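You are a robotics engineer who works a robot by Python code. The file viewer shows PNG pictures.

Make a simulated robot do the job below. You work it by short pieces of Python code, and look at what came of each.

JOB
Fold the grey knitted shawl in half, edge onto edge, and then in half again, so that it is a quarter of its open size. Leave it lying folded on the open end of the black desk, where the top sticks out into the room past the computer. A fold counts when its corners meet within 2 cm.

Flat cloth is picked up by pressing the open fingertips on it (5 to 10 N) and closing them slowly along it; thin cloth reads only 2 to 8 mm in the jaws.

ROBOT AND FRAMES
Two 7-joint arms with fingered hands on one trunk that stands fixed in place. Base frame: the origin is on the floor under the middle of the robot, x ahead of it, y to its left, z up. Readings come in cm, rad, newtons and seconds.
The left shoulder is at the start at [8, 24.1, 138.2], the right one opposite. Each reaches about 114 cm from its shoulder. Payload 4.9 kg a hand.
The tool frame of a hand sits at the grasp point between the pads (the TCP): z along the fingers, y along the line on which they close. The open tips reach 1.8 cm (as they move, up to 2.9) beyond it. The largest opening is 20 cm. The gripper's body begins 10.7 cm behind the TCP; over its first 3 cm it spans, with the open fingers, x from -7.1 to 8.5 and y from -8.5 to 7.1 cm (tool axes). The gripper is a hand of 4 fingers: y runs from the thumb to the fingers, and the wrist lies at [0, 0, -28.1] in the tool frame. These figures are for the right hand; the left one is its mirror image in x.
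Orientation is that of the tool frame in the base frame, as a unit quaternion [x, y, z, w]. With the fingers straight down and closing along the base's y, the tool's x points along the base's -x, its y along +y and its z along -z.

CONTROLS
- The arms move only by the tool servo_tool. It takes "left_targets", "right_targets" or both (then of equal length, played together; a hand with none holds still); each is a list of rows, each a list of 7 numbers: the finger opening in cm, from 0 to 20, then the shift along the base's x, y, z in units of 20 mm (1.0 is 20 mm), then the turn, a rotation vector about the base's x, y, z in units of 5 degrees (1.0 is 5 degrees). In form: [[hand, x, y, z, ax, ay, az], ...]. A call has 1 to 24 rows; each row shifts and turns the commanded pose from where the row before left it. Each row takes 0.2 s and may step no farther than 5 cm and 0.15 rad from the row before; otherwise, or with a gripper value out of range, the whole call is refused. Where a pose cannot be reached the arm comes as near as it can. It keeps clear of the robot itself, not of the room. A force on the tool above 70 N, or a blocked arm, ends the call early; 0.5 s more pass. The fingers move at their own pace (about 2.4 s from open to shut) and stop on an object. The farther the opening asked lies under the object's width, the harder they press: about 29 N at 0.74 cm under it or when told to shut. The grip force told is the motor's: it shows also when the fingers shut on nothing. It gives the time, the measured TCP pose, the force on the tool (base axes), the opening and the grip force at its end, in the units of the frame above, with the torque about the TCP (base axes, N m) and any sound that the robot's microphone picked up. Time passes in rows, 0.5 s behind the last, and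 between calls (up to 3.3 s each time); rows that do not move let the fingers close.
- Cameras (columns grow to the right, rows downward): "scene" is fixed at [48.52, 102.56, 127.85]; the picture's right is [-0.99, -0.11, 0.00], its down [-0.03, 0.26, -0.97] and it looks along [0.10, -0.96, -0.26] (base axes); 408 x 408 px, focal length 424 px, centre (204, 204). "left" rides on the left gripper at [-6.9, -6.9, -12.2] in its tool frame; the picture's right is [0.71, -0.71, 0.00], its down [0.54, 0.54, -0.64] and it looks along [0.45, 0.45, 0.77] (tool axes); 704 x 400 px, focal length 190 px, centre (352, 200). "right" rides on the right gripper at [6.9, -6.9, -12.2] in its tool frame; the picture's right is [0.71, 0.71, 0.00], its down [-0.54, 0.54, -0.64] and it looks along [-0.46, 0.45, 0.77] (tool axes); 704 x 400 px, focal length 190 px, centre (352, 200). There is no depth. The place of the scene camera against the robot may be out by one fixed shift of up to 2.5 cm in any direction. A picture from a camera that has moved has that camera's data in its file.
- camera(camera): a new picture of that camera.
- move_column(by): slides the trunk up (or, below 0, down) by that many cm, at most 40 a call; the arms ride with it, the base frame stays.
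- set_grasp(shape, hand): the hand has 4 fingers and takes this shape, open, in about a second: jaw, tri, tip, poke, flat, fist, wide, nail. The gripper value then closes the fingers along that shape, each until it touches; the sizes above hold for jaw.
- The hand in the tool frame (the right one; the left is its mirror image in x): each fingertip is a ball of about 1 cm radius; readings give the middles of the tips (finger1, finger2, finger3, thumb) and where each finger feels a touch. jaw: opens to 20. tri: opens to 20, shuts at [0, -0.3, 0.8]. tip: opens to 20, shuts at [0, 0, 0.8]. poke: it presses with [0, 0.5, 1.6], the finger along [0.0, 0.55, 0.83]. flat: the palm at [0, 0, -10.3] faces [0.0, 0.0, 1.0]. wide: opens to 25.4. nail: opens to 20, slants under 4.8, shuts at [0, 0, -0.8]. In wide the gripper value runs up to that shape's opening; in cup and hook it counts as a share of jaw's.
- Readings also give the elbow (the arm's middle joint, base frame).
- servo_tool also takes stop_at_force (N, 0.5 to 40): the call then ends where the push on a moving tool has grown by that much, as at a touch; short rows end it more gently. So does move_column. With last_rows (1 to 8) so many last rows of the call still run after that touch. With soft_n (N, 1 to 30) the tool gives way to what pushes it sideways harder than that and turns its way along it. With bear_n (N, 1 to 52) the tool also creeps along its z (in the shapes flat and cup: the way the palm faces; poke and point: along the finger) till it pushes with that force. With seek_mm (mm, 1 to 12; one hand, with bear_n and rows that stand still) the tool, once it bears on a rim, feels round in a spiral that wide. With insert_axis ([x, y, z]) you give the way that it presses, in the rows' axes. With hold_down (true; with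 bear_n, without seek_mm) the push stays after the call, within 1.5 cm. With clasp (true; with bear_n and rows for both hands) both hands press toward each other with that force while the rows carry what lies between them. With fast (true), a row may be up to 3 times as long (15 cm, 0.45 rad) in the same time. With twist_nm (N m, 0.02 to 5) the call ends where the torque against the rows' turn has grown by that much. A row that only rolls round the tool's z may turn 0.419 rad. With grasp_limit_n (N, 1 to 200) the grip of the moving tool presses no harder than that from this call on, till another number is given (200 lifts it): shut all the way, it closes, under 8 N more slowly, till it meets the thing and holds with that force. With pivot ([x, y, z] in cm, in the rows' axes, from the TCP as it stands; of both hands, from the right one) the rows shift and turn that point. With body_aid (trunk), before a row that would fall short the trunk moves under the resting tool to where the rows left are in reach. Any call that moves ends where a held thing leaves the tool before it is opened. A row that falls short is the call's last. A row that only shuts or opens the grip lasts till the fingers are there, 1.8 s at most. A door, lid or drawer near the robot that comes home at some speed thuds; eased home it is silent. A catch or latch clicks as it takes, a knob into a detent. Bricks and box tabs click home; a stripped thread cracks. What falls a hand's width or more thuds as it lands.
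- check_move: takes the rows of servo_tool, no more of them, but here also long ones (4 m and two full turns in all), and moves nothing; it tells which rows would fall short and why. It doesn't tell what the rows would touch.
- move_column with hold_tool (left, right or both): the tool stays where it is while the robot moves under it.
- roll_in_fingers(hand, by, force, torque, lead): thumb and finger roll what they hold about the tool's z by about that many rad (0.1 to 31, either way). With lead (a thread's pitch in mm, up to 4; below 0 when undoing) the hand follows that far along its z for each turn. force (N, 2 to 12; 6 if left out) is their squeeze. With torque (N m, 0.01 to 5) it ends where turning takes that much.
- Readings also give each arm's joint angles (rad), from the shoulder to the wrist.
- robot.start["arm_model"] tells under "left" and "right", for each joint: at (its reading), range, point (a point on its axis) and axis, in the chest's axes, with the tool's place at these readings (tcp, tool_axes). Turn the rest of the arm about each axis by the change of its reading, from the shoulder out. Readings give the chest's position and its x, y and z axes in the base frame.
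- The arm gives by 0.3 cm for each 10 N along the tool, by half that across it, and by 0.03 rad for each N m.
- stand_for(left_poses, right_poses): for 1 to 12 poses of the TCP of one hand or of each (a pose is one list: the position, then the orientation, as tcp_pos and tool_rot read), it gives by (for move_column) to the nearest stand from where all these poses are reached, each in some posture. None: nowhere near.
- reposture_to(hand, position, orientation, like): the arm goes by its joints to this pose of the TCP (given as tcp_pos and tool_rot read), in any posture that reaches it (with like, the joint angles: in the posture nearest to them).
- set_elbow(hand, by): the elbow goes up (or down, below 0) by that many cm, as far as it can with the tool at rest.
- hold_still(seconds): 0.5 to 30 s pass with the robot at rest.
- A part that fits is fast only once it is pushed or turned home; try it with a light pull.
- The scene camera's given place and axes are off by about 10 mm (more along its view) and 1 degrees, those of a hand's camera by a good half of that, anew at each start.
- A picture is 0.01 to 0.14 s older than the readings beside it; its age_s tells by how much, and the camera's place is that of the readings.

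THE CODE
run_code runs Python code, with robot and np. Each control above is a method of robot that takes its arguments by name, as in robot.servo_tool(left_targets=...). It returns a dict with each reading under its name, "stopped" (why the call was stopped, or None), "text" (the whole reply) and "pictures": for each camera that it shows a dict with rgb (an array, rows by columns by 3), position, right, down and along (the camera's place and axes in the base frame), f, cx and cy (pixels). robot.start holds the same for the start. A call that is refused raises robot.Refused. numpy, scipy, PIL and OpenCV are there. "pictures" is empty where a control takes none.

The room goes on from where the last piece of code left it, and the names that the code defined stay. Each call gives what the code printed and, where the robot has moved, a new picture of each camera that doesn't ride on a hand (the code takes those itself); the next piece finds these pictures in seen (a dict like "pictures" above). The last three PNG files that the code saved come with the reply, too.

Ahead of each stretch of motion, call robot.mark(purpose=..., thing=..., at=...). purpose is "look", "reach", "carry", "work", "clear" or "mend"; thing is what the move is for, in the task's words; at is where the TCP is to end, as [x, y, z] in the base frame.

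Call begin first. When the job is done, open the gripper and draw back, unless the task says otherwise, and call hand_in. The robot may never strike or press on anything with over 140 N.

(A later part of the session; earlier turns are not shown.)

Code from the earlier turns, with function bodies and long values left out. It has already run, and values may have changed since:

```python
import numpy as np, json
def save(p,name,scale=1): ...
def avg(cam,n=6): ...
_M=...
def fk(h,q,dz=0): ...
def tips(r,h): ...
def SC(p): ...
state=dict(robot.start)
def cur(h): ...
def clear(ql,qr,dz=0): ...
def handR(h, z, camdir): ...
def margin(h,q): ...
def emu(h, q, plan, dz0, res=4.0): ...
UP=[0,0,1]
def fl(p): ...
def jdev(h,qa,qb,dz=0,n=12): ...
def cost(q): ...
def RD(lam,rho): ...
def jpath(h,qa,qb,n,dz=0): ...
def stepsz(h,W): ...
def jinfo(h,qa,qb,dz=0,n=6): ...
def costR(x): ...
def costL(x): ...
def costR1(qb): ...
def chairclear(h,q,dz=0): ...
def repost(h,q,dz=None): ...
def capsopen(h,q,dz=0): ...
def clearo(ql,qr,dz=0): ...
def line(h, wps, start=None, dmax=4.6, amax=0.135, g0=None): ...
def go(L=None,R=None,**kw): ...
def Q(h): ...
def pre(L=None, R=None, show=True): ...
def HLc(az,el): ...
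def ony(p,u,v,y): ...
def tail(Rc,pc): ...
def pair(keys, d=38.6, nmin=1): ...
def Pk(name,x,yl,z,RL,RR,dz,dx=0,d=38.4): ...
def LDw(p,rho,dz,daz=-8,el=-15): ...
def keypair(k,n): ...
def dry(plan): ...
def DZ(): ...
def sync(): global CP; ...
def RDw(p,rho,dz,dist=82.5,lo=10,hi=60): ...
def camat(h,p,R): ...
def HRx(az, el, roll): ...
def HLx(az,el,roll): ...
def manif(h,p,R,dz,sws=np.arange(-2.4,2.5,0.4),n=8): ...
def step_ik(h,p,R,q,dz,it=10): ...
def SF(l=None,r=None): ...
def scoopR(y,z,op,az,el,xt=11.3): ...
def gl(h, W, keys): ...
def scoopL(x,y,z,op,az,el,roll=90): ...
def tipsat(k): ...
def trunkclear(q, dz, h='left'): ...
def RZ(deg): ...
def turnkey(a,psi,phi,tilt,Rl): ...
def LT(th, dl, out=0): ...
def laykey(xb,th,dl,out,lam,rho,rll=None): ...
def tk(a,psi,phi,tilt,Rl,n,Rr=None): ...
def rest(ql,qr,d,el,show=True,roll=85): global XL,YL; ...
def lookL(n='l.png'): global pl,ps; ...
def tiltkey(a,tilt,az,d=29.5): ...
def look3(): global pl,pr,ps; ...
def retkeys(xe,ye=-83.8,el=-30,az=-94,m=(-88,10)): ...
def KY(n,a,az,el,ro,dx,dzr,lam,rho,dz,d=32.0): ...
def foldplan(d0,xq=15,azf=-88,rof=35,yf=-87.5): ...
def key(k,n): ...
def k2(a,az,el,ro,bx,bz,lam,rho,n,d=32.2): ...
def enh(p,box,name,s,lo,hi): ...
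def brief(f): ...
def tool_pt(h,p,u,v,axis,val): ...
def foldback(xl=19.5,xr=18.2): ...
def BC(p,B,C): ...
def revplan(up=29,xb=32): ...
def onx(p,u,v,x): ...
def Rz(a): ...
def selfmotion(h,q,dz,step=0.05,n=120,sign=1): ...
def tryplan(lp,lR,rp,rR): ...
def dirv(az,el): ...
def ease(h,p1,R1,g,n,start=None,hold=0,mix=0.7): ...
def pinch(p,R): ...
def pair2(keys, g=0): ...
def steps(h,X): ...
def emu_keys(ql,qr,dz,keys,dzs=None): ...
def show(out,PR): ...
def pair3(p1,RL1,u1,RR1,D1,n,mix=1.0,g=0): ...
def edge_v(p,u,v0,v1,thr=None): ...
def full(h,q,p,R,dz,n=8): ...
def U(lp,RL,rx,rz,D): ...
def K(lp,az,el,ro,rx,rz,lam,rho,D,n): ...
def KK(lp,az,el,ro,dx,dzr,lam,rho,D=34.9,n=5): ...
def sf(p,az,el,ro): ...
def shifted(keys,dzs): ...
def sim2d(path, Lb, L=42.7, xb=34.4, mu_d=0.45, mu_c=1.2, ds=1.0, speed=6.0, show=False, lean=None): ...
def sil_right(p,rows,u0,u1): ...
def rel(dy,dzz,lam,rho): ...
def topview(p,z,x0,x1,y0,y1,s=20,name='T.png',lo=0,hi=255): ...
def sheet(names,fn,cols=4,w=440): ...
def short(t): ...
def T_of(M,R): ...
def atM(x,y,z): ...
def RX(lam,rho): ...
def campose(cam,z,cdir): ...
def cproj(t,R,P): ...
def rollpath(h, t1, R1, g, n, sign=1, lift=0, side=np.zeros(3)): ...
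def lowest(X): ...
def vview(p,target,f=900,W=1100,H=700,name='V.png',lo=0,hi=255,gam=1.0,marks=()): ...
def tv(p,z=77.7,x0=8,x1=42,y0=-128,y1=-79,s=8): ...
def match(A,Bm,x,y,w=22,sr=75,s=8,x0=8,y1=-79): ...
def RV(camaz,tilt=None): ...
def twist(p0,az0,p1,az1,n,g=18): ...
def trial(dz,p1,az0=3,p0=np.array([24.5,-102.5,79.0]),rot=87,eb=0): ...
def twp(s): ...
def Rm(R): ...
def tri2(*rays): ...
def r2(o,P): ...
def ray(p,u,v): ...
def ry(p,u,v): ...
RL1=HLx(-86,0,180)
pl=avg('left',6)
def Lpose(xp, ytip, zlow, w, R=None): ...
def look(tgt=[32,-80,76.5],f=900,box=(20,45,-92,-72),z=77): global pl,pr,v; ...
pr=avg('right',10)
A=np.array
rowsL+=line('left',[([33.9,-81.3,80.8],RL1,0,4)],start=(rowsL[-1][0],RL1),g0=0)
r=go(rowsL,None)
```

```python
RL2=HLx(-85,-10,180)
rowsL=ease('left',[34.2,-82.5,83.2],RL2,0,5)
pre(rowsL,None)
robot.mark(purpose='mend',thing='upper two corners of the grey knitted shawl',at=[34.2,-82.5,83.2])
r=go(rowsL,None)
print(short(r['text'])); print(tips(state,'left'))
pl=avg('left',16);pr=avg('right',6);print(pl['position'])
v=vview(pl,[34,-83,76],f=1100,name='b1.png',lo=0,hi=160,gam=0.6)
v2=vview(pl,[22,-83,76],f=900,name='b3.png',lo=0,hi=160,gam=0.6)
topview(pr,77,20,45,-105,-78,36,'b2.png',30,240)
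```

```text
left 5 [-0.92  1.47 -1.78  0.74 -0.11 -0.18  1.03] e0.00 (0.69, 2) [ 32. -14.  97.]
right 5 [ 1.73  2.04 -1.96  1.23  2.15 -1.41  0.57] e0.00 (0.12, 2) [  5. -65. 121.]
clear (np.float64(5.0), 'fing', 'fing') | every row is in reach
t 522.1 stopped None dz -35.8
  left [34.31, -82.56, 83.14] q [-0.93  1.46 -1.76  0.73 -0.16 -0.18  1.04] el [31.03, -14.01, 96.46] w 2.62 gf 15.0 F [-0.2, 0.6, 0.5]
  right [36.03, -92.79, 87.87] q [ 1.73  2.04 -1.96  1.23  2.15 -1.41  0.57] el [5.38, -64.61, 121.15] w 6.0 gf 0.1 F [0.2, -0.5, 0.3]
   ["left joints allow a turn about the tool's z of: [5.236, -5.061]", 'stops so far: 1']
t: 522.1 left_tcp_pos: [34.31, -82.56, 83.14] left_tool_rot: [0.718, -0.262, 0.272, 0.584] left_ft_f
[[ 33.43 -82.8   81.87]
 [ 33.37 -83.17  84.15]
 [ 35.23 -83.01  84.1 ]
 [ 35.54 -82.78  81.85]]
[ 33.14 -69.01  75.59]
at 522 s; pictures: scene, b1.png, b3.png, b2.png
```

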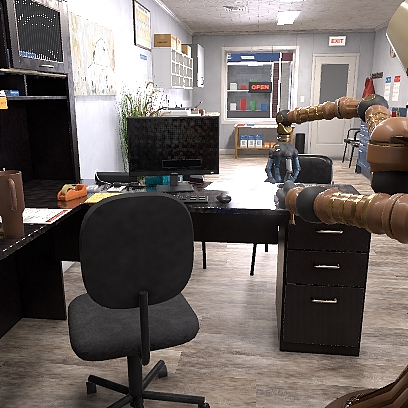

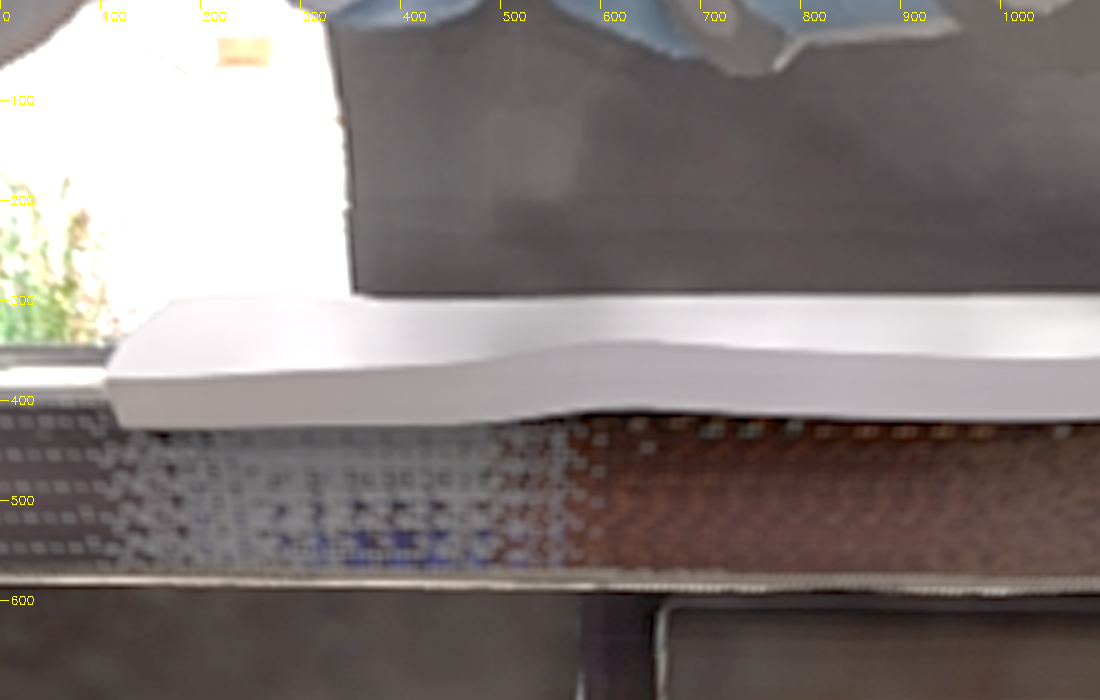

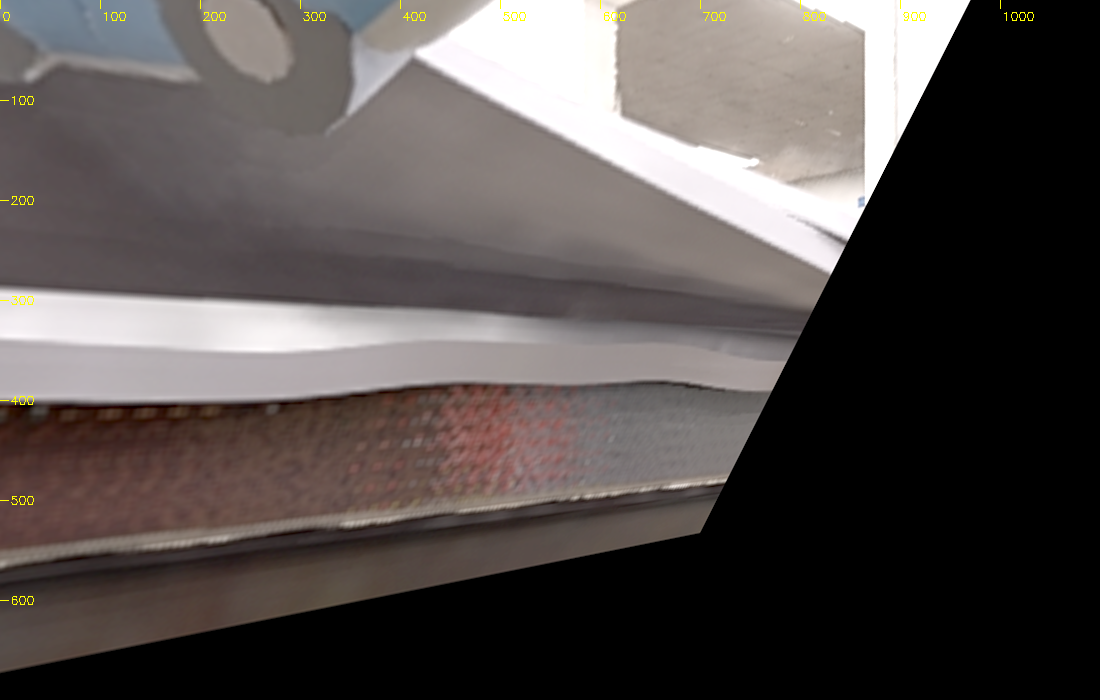

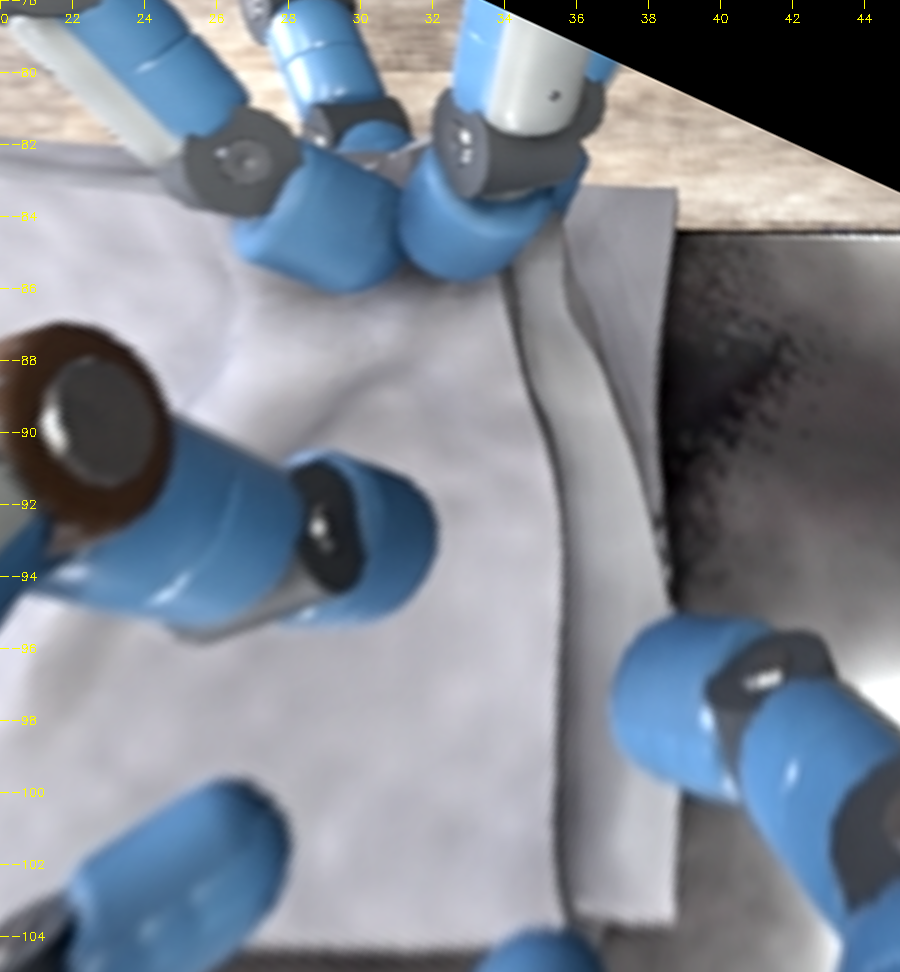

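```python
d0=DZ();qL=Q('left');qR=Q('right')
def test(plan,q=None,ql=None,d=None,show=True):
    d=d0 if d is None else d
    o=emu('right',qR if q is None else q,[(p,R,d,n) for p,R,n in plan],d)
    for (p,R,n),s_ in zip(plan,o):
        qq=s_[-1][0]
        if show: print(np.round(p,1),'e%.1f'%max(x[1] for x in s_),qq.round(2),min(margin('right',x[0]) for x in s_),fk('right',qq,d)[2][3].round(0),min(clear(qL if ql is None else ql,x[0],d) for x in s_))
    return o[-1][-1][0]
def RT(caz,tilt,taz=-90): return handR('right',dirv(taz,-90+tilt),dirv(caz,0))
for caz in (90,0,180):
    print('caz',caz)
    q1=test([([22,-96,84],RT(caz,0),10),([22,-96,79],RT(caz,0),2),([22,-93.5,79],RT(caz,0),2),([29.5,-90,84],RT(caz,10),4),([29.5,-89.5,80.7],RT(caz,10),2),([29.5,-104,80.7],RT(caz,10),5)])
```

```text
caz 90
[ 22 -96  84] e0.7 [ 1.84  2.13 -2.25  1.27  2.36 -1.23 -0.14] (0.03, 1) [  1. -63. 123.] (np.float64(4.9), 'fing', 'fing')
[ 22 -96  79] e0.1 [ 1.83  2.11 -2.3   1.33  2.36 -1.12 -0.12] (0.03, 1) [  1. -64. 122.] (np.float64(8.0), 'fing', 'palm')
[ 22.  -93.5  79. ] e0.8 [ 1.84  2.13 -2.31  1.39  2.36 -1.11 -0.09] (0.03, 2) [  1. -63. 123.] (np.float64(6.3), 'fing', 'palm')
[ 29.5 -90.   84. ] e2.7 [ 1.84  2.13 -2.05  1.53  2.05 -1.16  0.27] (0.03, 2) [  1. -63. 124.] (np.float64(1.7), 'fing', 'palm')
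[ 29.5 -89.5  80.7] e2.4 [ 1.84  2.13 -2.11  1.59  2.03 -1.07  0.31] (0.03, 2) [  1. -63. 124.] (np.float64(-1.2), 'palm', 'cam')
[  29.5 -104.    80.7] e0.8 [ 1.72  1.97 -2.14  1.09  2.08 -1.17 -0.01] (0.03, 1) [  5. -67. 117.] (np.float64(1.0), 'fing', 'palm')
caz 0
[ 22 -96  84] e0.7 [ 1.84  2.13 -2.25  1.27  2.36 -1.23  1.43] (0.03, 1) [  1. -63. 123.] (np.float64(4.9), 'fing', 'fing')
[ 22 -96  79] e0.1 [ 1.83  2.11 -2.3   1.33  2.36 -1.12  1.45] (0.03, 1) [  1. -64. 122.] (np.float64(8.0), 'fing', 'palm')
[ 22.  -93.5  79. ] e0.8 [ 1.84  2.13 -2.31  1.39  2.36 -1.11  1.48] (0.03, 2) [  1. -63. 123.] (np.float64(6.3), 'fing', 'palm')
[ 29.5 -90.   84. ] e2.7 [ 1.84  2.13 -2.05  1.53  2.05 -1.16  1.84] (0.03, 2) [  1. -63. 124.] (np.float64(1.7), 'fing', 'palm')
[ 29.5 -89.5  80.7] e2.4 [ 1.84  2.13 -2.11  1.59  2.03 -1.07  1.88] (0.03, 2) [  1. -63. 124.] (np.float64(-1.1), 'fing', 'palm')
[  29.5 -104.    80.7] e0.8 [ 1.72  1.97 -2.14  1.09  2.08 -1.17  1.56] (0.03, 1) [  5. -67. 117.] (np.float64(1.0), 'fing', 'palm')
caz 180
[ 22 -96  84] e0.7 [ 1.84  2.13 -2.25  1.27  2.36 -1.23 -1.71] (0.03, 1) [  1. -63. 123.] (np.float64(4.9), 'fing', 'fing')
[ 22 -96  79] e0.1 [ 1.83  2.11 -2.3   1.33  2.35 -1.12 -1.69] (0.03, 1) [  1. -64. 122.] (np.float64(8.0), 'fing', 'palm')
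[ 22.  -93.5  79. ] e0.8 [ 1.84  2.13 -2.31  1.39  2.36 -1.11 -1.66] (0.03, 2) [  1. -63. 123.] (np.float64(6.3), 'fing', 'palm')
[ 29.5 -90.   84. ] e2.7 [ 1.84  2.13 -2.05  1.53  2.05 -1.16 -1.3 ] (0.03, 2) [  1. -63. 124.] (np.float64(1.7), 'fing', 'palm')
[ 29.5 -89.5  80.7] e2.4 [ 1.84  2.13 -2.11  1.59  2.03 -1.07 -1.26] (0.03, 2) [  1. -63. 124.] (np.float64(-1.1), 'fing', 'palm')
[  29.5 -104.    80.7] e0.8 [ 1.72  1.97 -2.14  1.09  2.08 -1.17 -1.58] (0.03, 1) [  5. -67. 117.] (np.float64(1.0), 'fing', 'palm')
at 522 s; pictures: none, as the robot has not moved
```

```python
def HRx(az,el,roll):
    z=dirv(az,el);r=np.cross(z,UP);r/=np.linalg.norm(r);u=np.cross(r,z);a=np.radians(roll)
    return handR('right',z,u*np.cos(a)+r*np.sin(a))
from scipy.optimize import least_squares
rng=np.random.default_rng(0)
rg=_M['right']['rg']
def allik(p,R,d,n=60):
    S=[]
    for k in range(n):
        q=rng.uniform(rg[:,0],rg[:,1]);q,e=step_ik('right',np.array(p,float),R,q,d,it=60)
        if e<0.2:
            el=fk('right',q,d)[2][3]
            if not any(np.linalg.norm(q-s[0])<0.8 for s in S): S.append((q,el))
    return S
for az,el in [(-90,-10),(-100,-20),(-110,-30)]:
    print('az,el',az,el)
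    for q,e in allik([0,-79,77],HRx(az,el,0),d0,40):
        print('  ',q.round(2),e.round(0),margin('right',q),clear(qL,q,d0))
```

```text
az,el -90 -10
   [ 0.61  1.32  2.14  2.52 -2.71  1.65 -2.47] [ 41. -52.  88.] (0.04, 4) (np.float64(-8.8), 'fo', 'up')
   [ 0.26 -0.86  1.09  2.52 -0.23 -0.88 -2.97] [-24. -20.  71.] (0.03, 7) (np.float64(12.1), 'fo', 'sh')
   [ 1.45 -0.23  0.36  2.52 -2.83  0.92 -0.94] [  6. -18.  57.] (0.03, 5) (np.float64(12.1), 'fo', 'sh')
   [-0.47  0.29  2.44  2.52 -2.7   1.04 -1.3 ] [ 18. -23.  58.] (0.04, 4) (np.float64(10.0), 'fo', 'up')
   [ 0.18 -0.98  1.08  2.52  2.83  0.92  0.35] [-28. -22.  75.] (0.03, 5) (np.float64(12.1), 'fo', 'sh')
   [ 1.71 -0.22  0.13  2.52  0.34 -0.94  2.13] [  8. -19.  57.] (0.04, 4) (np.float64(12.1), 'fo', 'sh')
   [ 1.03 -0.3   0.71  2.52  0.23 -0.88  2.37] [  0. -17.  58.] (0.04, 4) (np.float64(12.1), 'fo', 'sh')
   [-0.43  0.3   2.41  2.52  0.44 -1.05  1.83] [ 19. -23.  58.] (0.04, 4) (np.float64(9.9), 'fo', 'up')
   [ 0.32  0.86  2.05  2.52  0.53 -1.39  1.16] [ 38. -38.  71.] (0.04, 4) (np.float64(-0.9), 'fo', 'up')
az,el -100 -20
az,el -110 -30
at 522 s; pictures: none, as the robot has not moved
```

```python
RL3=HLx(-82,-8,180)
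rowsL=line('left',[([36.4,-82.5,82.6],RL3,0,5),([36.2,-82.6,80.4],RL3,0,4)],g0=0)
pre(rowsL,None)
robot.mark(purpose='mend',thing='upper two corners of the grey knitted shawl',at=[36.2,-82.6,80.4])
r=go(rowsL,None)
print(short(r['text'])); print(tips(state,'left'))
pl=avg('left',6);pr=avg('right',8)
v=vview(pl,[36,-83,77],f=800,name='b1.png',lo=0,hi=200,gam=0.6)
topview(pr,77,25,45,-105,-78,36,'b2.png',30,240)
topview(pr,77,-10,45,-110,-76,20,'b3.png',30,240)
```

```text
left 9 [-0.95  1.37 -1.61  0.65 -0.34 -0.19  1.06] e0.03 (0.62, 4) [ 30. -14.  92.]
right 9 [ 1.73  2.04 -1.96  1.23  2.15 -1.41  0.57] e0.00 (0.12, 2) [  5. -65. 121.]
clear (np.float64(5.0), 'fing', 'fing') | every row is in reach
t 525.0 stopped None dz -35.8
  left [36.0, -82.7, 80.47] q [-0.96  1.36 -1.59  0.65 -0.33 -0.18  1.03] el [29.66, -13.98, 92.81] w 2.61 gf 15.4 F [0.9, 0.7, 1.0]
  right [36.04, -92.78, 87.87] q [ 1.73  2.04 -1.96  1.23  2.15 -1.41  0.57] el [5.49, -64.85, 121.23] w 6.0 gf 0.2 F [-0.3, 0.2, 0.4]
   ["left joints allow a turn about the tool's z of: [5.236, -5.236]", 'stops so far: 1']
t: 525.0 left_tcp_pos: [36.0, -82.7, 80.47] left_tool_rot: [0.717, -0.24, 0.29, 0.586] left_ft_force
[[ 35.27 -83.05  79.2 ]
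 [ 35.09 -83.33  81.5 ]
 [ 36.94 -83.08  81.44]
 [ 37.24 -82.89  79.19]]
at 525 s; pictures: scene, b1.png, b2.png, b3.png
```

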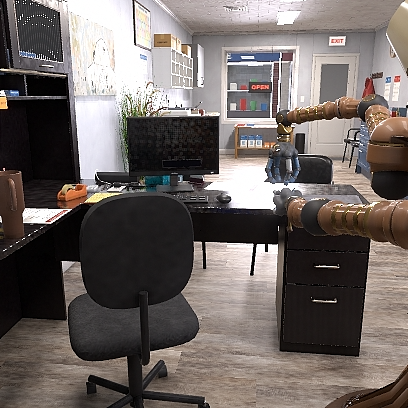

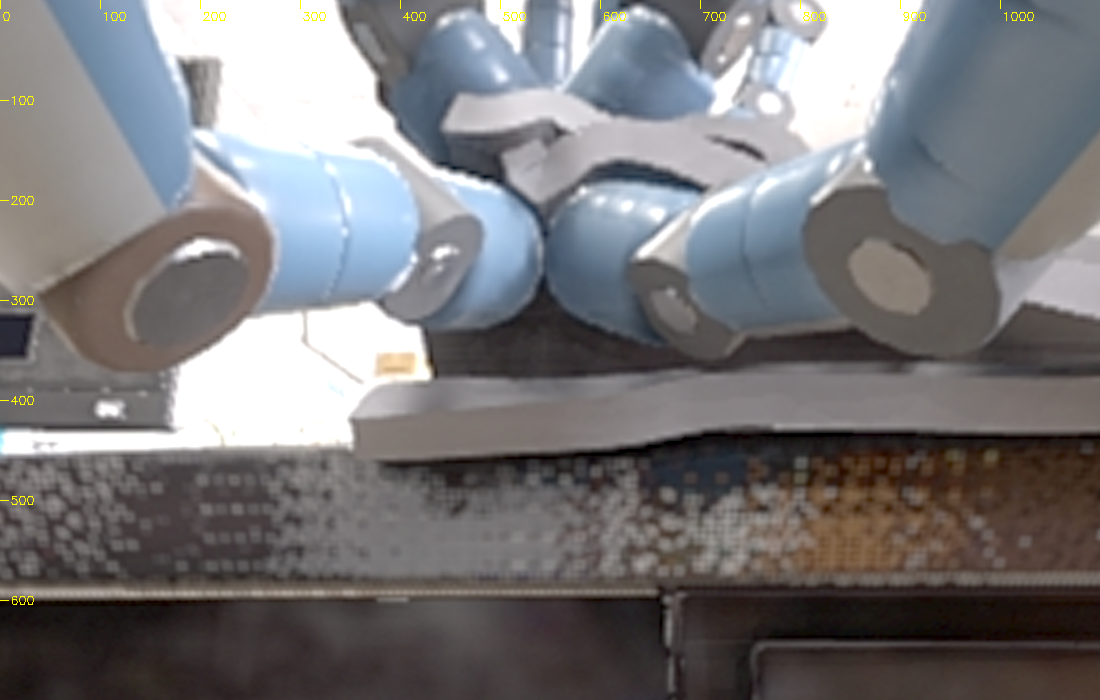

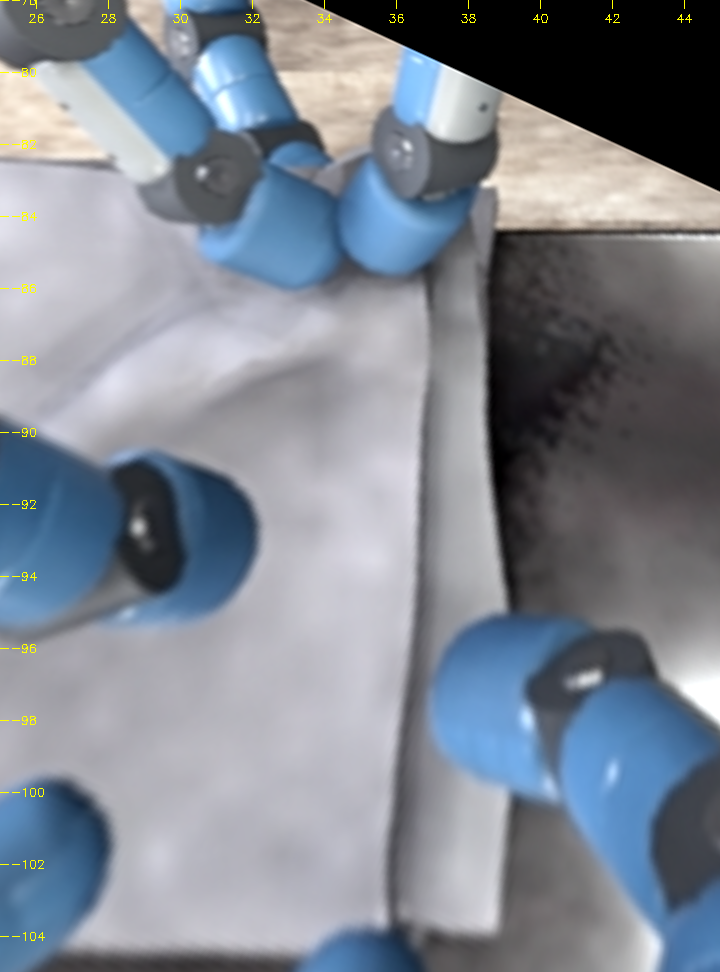

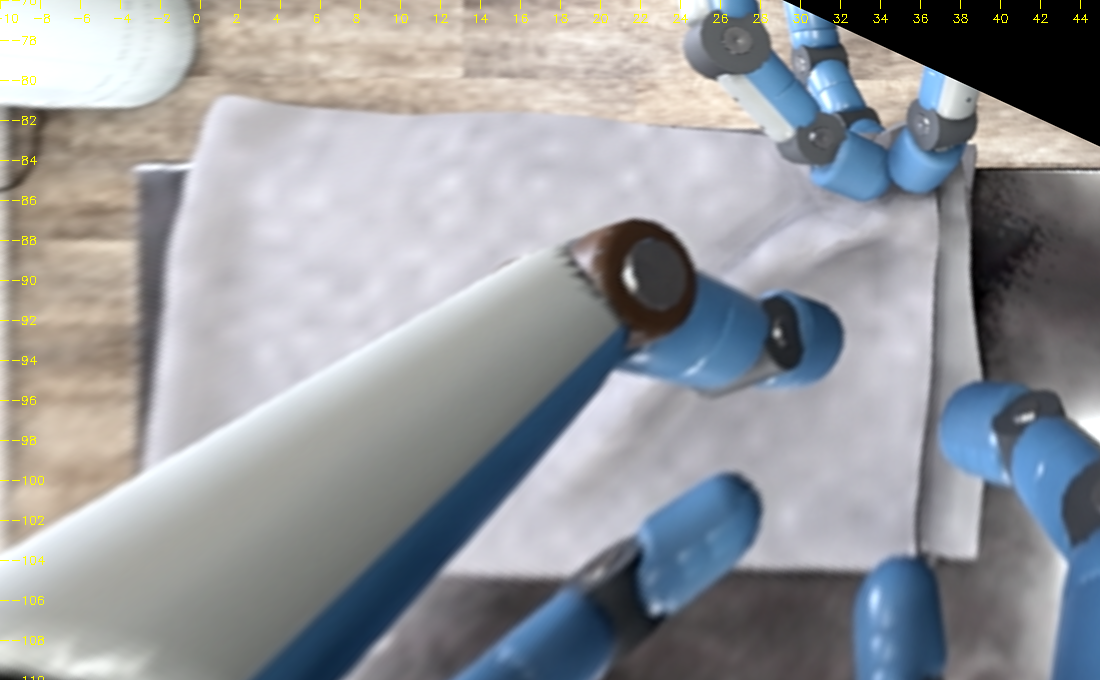

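```python
d0=DZ();qL=Q('left');qR=Q('right')
qL2=emu('left',qL,[([36.2,-80.2,79],RL3,d0,4)],d0)[-1][-1][0]
for caz in (0,):
    q1=test([([28.5,-96.3,84],RT(caz,0),10),([28.5,-96.3,79],RT(caz,0),2)])
    q1=test([([28.5,-93.3,79],RT(caz,0),2),([29,-93,84],RT(caz,0),2)],q=q1,ql=qL2)
    for tilt,taz in [(0,0),(15,180),(25,180),(20,150),(25,130),(10,90)]:
        print(tilt,taz)
        test([([33.5,-88,84],RT(caz,tilt,taz),4),([33.5,-88,80],RT(caz,tilt,taz),2),([33.5,-103,80],RT(caz,tilt,taz),5)],q=q1,ql=qL2)
```

```text
[ 28.5 -96.3  84. ] e0.0 [ 1.78  2.07 -2.15  1.22  2.27 -1.28  1.54] (0.09, 1) [  3. -65. 121.] (np.float64(6.1), 'fing', 'fing')
[ 28.5 -96.3  79. ] e0.1 [ 1.77  2.02 -2.18  1.25  2.23 -1.22  1.56] (0.09, 1) [  3. -66. 119.] (np.float64(6.7), 'fing', 'palm')
[ 28.5 -93.3  79. ] e0.1 [ 1.81  2.07 -2.17  1.37  2.23 -1.17  1.62] (0.06, 1) [  2. -65. 121.] (np.float64(7.4), 'fing', 'palm')
[ 29 -93  84] e0.0 [ 1.81  2.12 -2.13  1.35  2.27 -1.23  1.61] (0.04, 2) [  2. -64. 123.] (np.float64(8.1), 'fing', 'fing')
0 0
[ 33.5 -88.   84. ] e0.0 [ 1.81  2.13 -2.06  1.48  2.22 -1.22  1.77] (0.03, 2) [  2. -63. 124.] (np.float64(3.1), 'fing', 'fing')
[ 33.5 -88.   80. ] e0.0 [ 1.8   2.09 -2.09  1.5   2.18 -1.16  1.79] (0.05, 2) [  3. -64. 122.] (np.float64(1.4), 'fing', 'fing')
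[  33.5 -103.    80. ] e0.0 [ 1.57  1.86 -2.13  0.78  2.18 -1.41  1.43] (0.1, 1) [ 11. -68. 112.] (np.float64(4.3), 'fing', 'fing')
15 180
[ 33.5 -88.   84. ] e0.0 [ 1.62  2.13 -2.18  1.37  2.15 -1.42  1.82] (0.03, 2) [  9. -64. 124.] (np.float64(3.0), 'fing', 'fing')
[ 33.5 -88.   80. ] e0.0 [ 1.61  2.09 -2.2   1.38  2.12 -1.37  1.84] (0.05, 2) [ 10. -65. 122.] (np.float64(1.3), 'fing', 'fing')
[  33.5 -103.    80. ] e0.0 [ 1.38  1.8  -2.26  0.54  2.07 -1.6   1.4 ] (0.12, 2) [ 20. -67. 110.] (np.float64(4.2), 'fing', 'fing')
25 180
[ 33.5 -88.   84. ] e0.0 [ 1.49  2.12 -2.28  1.28  2.13 -1.55  1.82] (0.03, 2) [ 14. -64. 123.] (np.float64(2.9), 'fing', 'fing')
[ 33.5 -88.   80. ] e0.0 [ 1.48  2.07 -2.3   1.29  2.1  -1.5   1.85] (0.07, 2) [ 15. -65. 121.] (np.float64(1.2), 'fing', 'fing')
[  33.5 -103.    80. ] e0.5 [ 1.22  1.71 -2.38  0.28  2.01 -1.73  1.31] (0.14, 2) [ 26. -66. 105.] (np.float64(4.1), 'fing', 'fing')
20 150
[ 33.5 -88.   84. ] e0.0 [ 1.54  2.06 -2.24  1.16  2.28 -1.6   1.65] (0.05, 2) [ 13. -65. 121.] (np.float64(3.2), 'fing', 'fing')
[ 33.5 -88.   80. ] e0.0 [ 1.53  2.02 -2.26  1.17  2.25 -1.55  1.67] (0.12, 2) [ 13. -66. 119.] (np.float64(1.6), 'fing', 'fing')
[  33.5 -103.    80. ] e3.4 [ 1.22  1.67 -2.35  0.12  2.15 -1.85  1.16] (0.09, 4) [ 26. -66. 103.] (np.float64(4.5), 'fing', 'fing')
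25 130
[ 33.5 -88.   84. ] e0.0 [ 1.5   1.97 -2.23  0.96  2.34 -1.76  1.53] (0.07, 2) [ 14. -66. 117.] (np.float64(3.4), 'fing', 'fing')
[ 33.5 -88.   80. ] e0.0 [ 1.5   1.93 -2.25  0.98  2.32 -1.71  1.55] (0.21, 2) [ 14. -67. 115.] (np.float64(1.9), 'fing', 'fing')
[  33.5 -103.    80. ] e6.7 [ 1.22  1.65 -2.33  0.06  2.19 -1.98  1.11] (0.03, 4) [ 26. -66. 102.] (np.float64(4.8), 'fing', 'fing')
10 90
[ 33.5 -88.   84. ] e0.0 [ 1.74  2.08 -2.11  1.3   2.38 -1.38  1.63] (0.05, 2) [  5. -65. 122.] (np.float64(3.4), 'fing', 'fing')
[ 33.5 -88.   80. ] e0.0 [ 1.73  2.04 -2.14  1.32  2.35 -1.32  1.64] (0.1, 2) [  5. -66. 120.] (np.float64(1.7), 'fing', 'fing')
[  33.5 -103.    80. ] e1.1 [ 1.32  1.68 -2.22  0.13  2.28 -1.76  1.14] (0.09, 4) [ 22. -67. 104.] (np.float64(4.6), 'fing', 'fing')
at 525 s; pictures: none, as the robot has not moved
```

```python
R0v=RT(0,0)
rowsR=ease('right',[28.5,-96.3,82],R0v,13,12)
pre(None,rowsR)
robot.mark(purpose='reach',thing='grey knitted shawl',at=[28.5,-96.3,79.1])
r=go(None,rowsR)
rowsR=line('right',[([28.5,-96.3,78.5],R0v,13,7)],g0=13)
r=go(None,rowsR,stop_at_force=4)
print(short(r['text'])); print(tips(state,'right'))
pl=avg('left',4);pr=avg('right',6)
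save(pr,'a_r.png',2)
v=vview(pr,[35,-86,77],f=500,name='b1.png',lo=0,hi=255)
```

```text
left 12 [-0.96  1.36 -1.59  0.65 -0.33 -0.18  1.03] e0.00 (0.61, 4) [ 30. -15.  92.]
right 12 [ 1.78  2.05 -2.16  1.23  2.25 -1.26  1.55] e0.02 (0.09, 1) [  3. -65. 120.]
clear (np.float64(5.9), 'fing', 'fing') | every row is in reach
t 527.9 stopped None dz -35.8
  left [36.01, -82.73, 80.45] q [-0.96  1.36 -1.59  0.64 -0.33 -0.18  1.03] el [29.66, -13.98, 92.81] w 2.63 gf 14.9 F [0.0, -0.4, -0.2]
  right [28.57, -96.4, 82.17] q [ 1.81  2.02 -2.08  1.25  2.17 -1.28  1.59] el [1.82, -64.89, 119.67] w 12.93 gf 0.0 F [0.2, 1.0, -0.8]
   ["right joints allow a turn about the tool's z of: [1.571, -4.538]", 'stops so far: 1']
t 529.9 stopped stopped in row 7 (right hand): the force on the tool changed by as much as was asked; the commanded pose now lies on the row's line, as far along as the tool got dz -36.0
  left [36.0, -82.72, 80.46] q [-0.96  1.36 -1.6   0.64 -0.32 -0.18  1.03] el [29.67, -13.98, 92.44] w 2.63 gf 14.9 F [0.0, -0.2, 0.7]
  right [28.42, -96.13, 79.19] q [ 1.8   1.99 -2.1   1.25  2.16 -1.26  1.6 ] el [2.04, -65.52, 118.41] w 12.98 gf 0.1 F [0.1, 0.1, 3.8]
   ["right joints allow a turn about the tool's z of: [1.571, -4.538]", 'stops so far: 1', "stopped in row 7 (right hand): the force on the tool changed by as much as was asked; the commanded pose now lies on the row's line, as far along as the tool got"]
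t: 529.9 left_tcp_pos: [36.0, -82.72, 80.46] left_tool_rot: [0.717, -0.24, 0.289, 0.587] left_ft_for
[[  33.62 -101.39   78.41]
 [  23.08 -101.39   78.36]
 [  23.21  -90.74   78.47]
 [  33.7   -90.85   78.34]]
at 530 s; pictures: scene, a_r.png, b1.png
```

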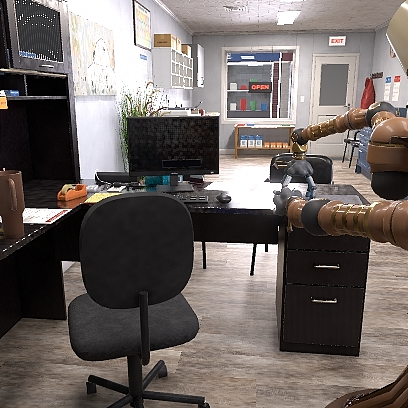

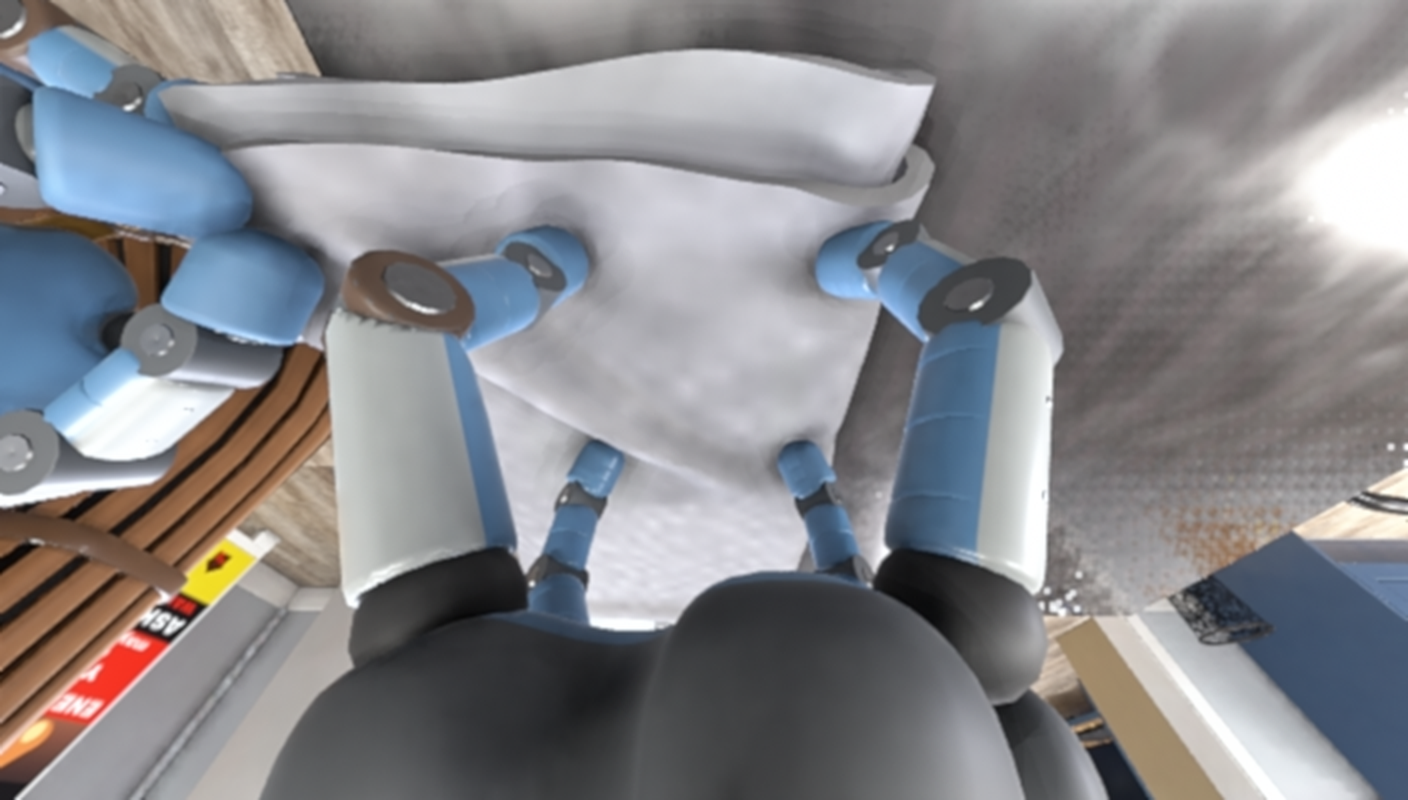

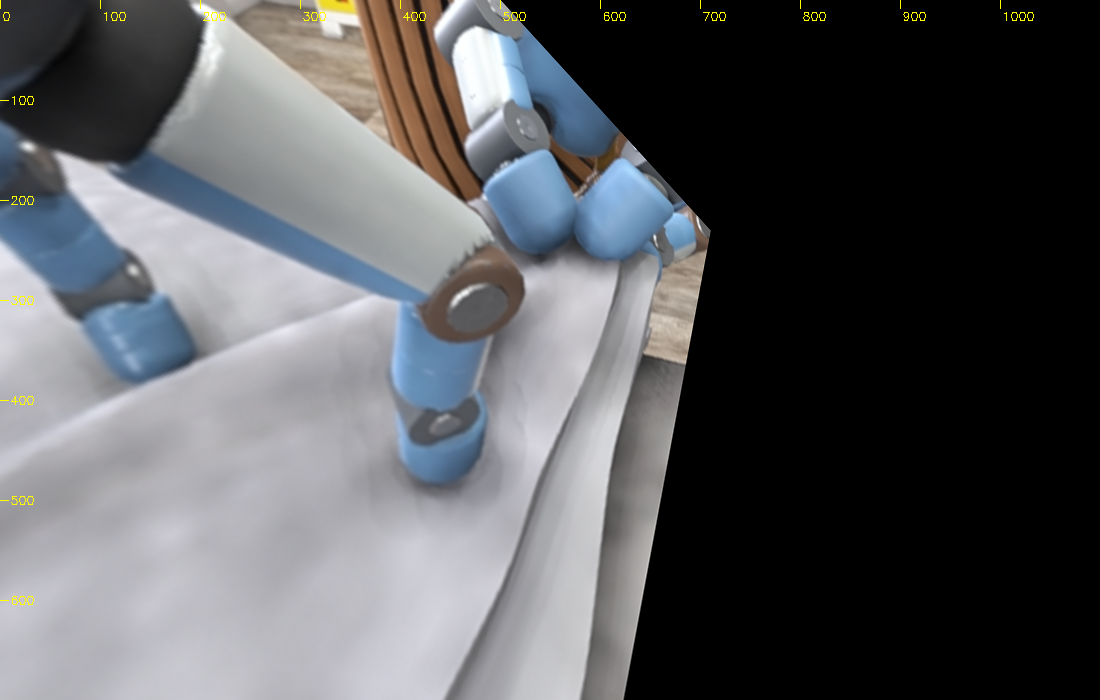

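```python
pR=cur('right')[0];pL=cur('left')[0]
print(pR,pL)
rowsR=line('right',[(pR+[0,0.3,-0.1],R0v,13,1),(pR+[0,3.1,-0.1],R0v,13,6)],g0=13)
rowsL=line('left',[(pL+[0,0.3,0],RL3,0,1),(pL+[0,2.9,-0.6],RL3,0,6)],g0=0)
robot.mark(purpose='mend',thing='grey knitted shawl',at=(pR+[0,3.1,-0.1]).round(1).tolist())
r=go(rowsL,rowsR)
print(short(r['text'])); print(tips(state,'right'))
pl=avg('left',10);pr=avg('right',6);print(pl['position'])
save(pr,'a_r.png',2)
v=vview(pl,[35,-82,76],f=900,name='b1.png',lo=0,hi=160,gam=0.6)
```

```text
[ 28.42 -96.13  79.19] [ 36.   -82.72  80.46]
t 532.5 stopped None dz -36.0
  left [36.18, -79.8, 79.98] q [-0.84  1.36 -1.65  0.86 -0.28 -0.29  1.  ] el [34.05, -11.43, 92.67] w 2.63 gf 15.2 F [-0.5, 0.3, -0.4]
  right [28.43, -93.14, 79.27] q [ 1.85  2.02 -2.08  1.38  2.15 -1.21  1.65] el [-0.18, -64.4, 119.91] w 13.04 gf 0.1 F [-0.1, -2.7, 5.2]
   ["left joints allow a turn about the tool's z of: [5.061, -5.411]", "right joints allow a turn about the tool's z of: [1.396, -4.538]", 'stops so far: 1']
t: 532.5 left_tcp_pos: [36.18, -79.8, 79.98] left_tool_rot: [0.716, -0.242, 0.292, 0.586] left_ft_fo
[[ 33.69 -98.34  78.52]
 [ 23.15 -98.45  78.4 ]
 [ 23.17 -87.81  78.52]
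 [ 33.65 -87.8   78.46]]
[ 34.42 -66.43  71.9 ]
at 533 s; pictures: scene, a_r.png, b1.png
```

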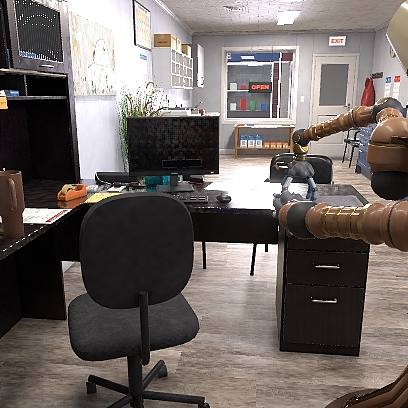

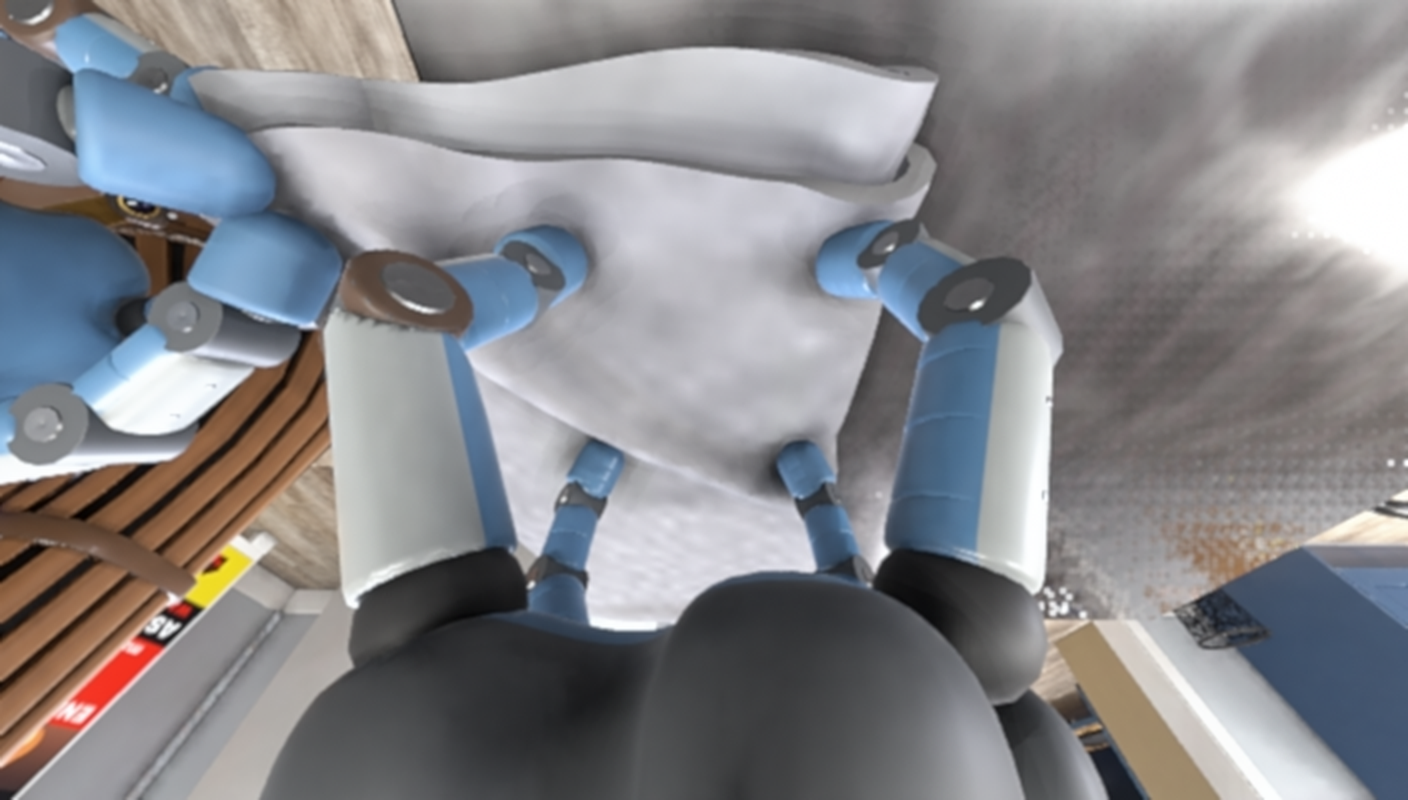

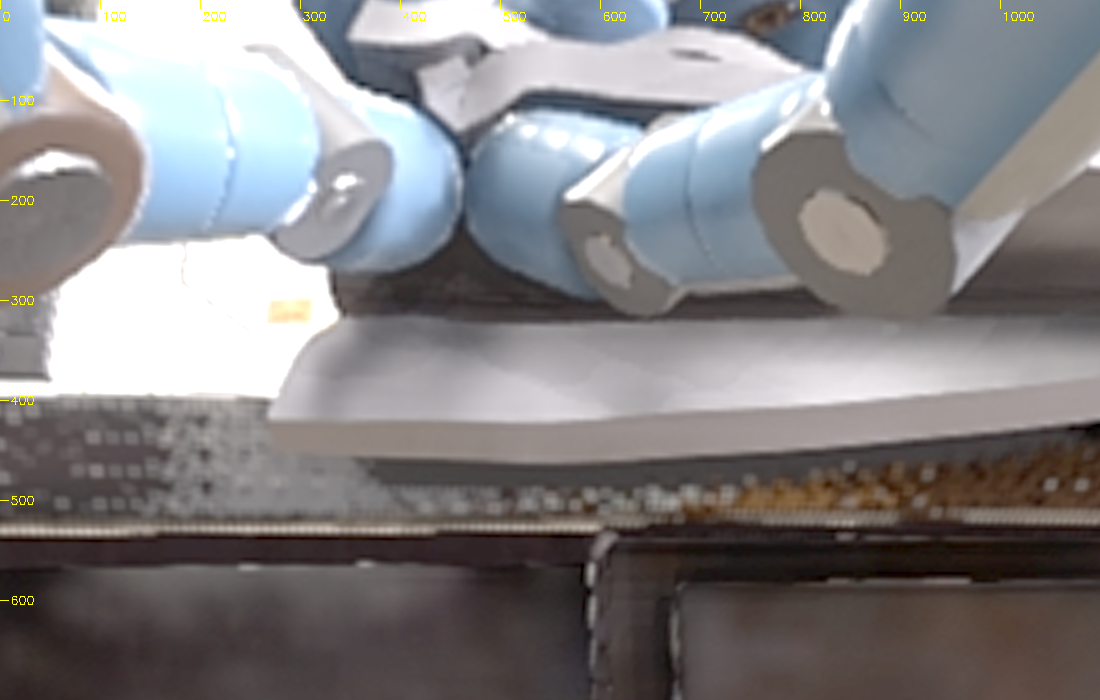

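```python
pR=cur('right')[0];pL=cur('left')[0]
RL4=HLx(-83,-2,180)
wR=[(pR+[0,0,1.6],R0v,13,2),([30,-92,83.3],R0v,9,3),([32.6,-89.6,83.0],R0v,7,4),([32.6,-89.5,80.1],R0v,7,4)]
rowsR=line('right',wR,g0=13)
rowsL=line('left',[(pL,RL3,0,2),([36.2,-81.0,78.4],RL4,0,7),([36.2,-81.0,78.4],RL4,0,4)],g0=0)
print(len(rowsR),len(rowsL))
pre(rowsL,rowsR)
```

```text
13 13
left 13 [-0.93  1.16 -1.18  0.7  -0.89 -0.14  1.13] e0.02 (0.67, 4) [ 30. -12.  85.]
right 13 [ 1.8   2.09 -2.1   1.46  2.19 -1.18  1.75] e0.03 (0.03, 1) [  2. -64. 122.]
clear (np.float64(2.6), 'fing', 'fing') | every row is in reach
at 533 s; pictures: scene
```

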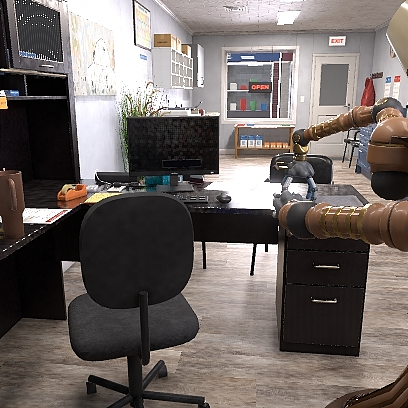

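```python
robot.mark(purpose='reach',thing='spare cloth of the grey knitted shawl',at=[32.6,-89.6,83])
r=go(rowsL[:9],rowsR[:9])
print(short(r['text'])); print(tips(state,'right'),tips(state,'left'))
pl=avg('left',6);pr=avg('right',6)
save(pr,'a_r.png',2)
v=vview(pl,[35,-82,76],f=900,name='b1.png',lo=0,hi=160,gam=0.6)
```

```text
t 535.0 stopped None dz -36.1
  left [36.16, -81.18, 78.22] q [-0.97  1.13 -1.07  0.67 -1.04 -0.11  1.18] el [28.42, -12.1, 84.63] w 2.62 gf 15.2 F [0.0, 1.7, 1.0]
  right [32.63, -89.53, 82.65] q [ 1.83  2.08 -2.01  1.45  2.15 -1.24  1.76] el [1.46, -63.42, 122.24] w 7.07 gf 0.0 F [0.0, 0.5, -0.6]
   ["left joints allow a turn about the tool's z of: [5.236, -5.76]", "right joints allow a turn about the tool's z of: [1.222, -4.712]", 'stops so far: 1']
t: 535.0 left_tcp_pos: [36.16, -81.18, 78.22] left_tool_rot: [0.68, -0.233, 0.305, 0.625] left_ft_fo
[[ 35.74 -92.83  81.83]
 [ 29.52 -92.6   81.84]
 [ 29.56 -86.41  81.82]
 [ 35.83 -86.38  81.84]] [[ 35.29 -81.68  76.98]
 [ 35.23 -81.69  79.3 ]
 [ 37.16 -81.44  79.28]
 [ 37.41 -81.53  76.99]]
at 535 s; pictures: scene, a_r.png, b1.png
```

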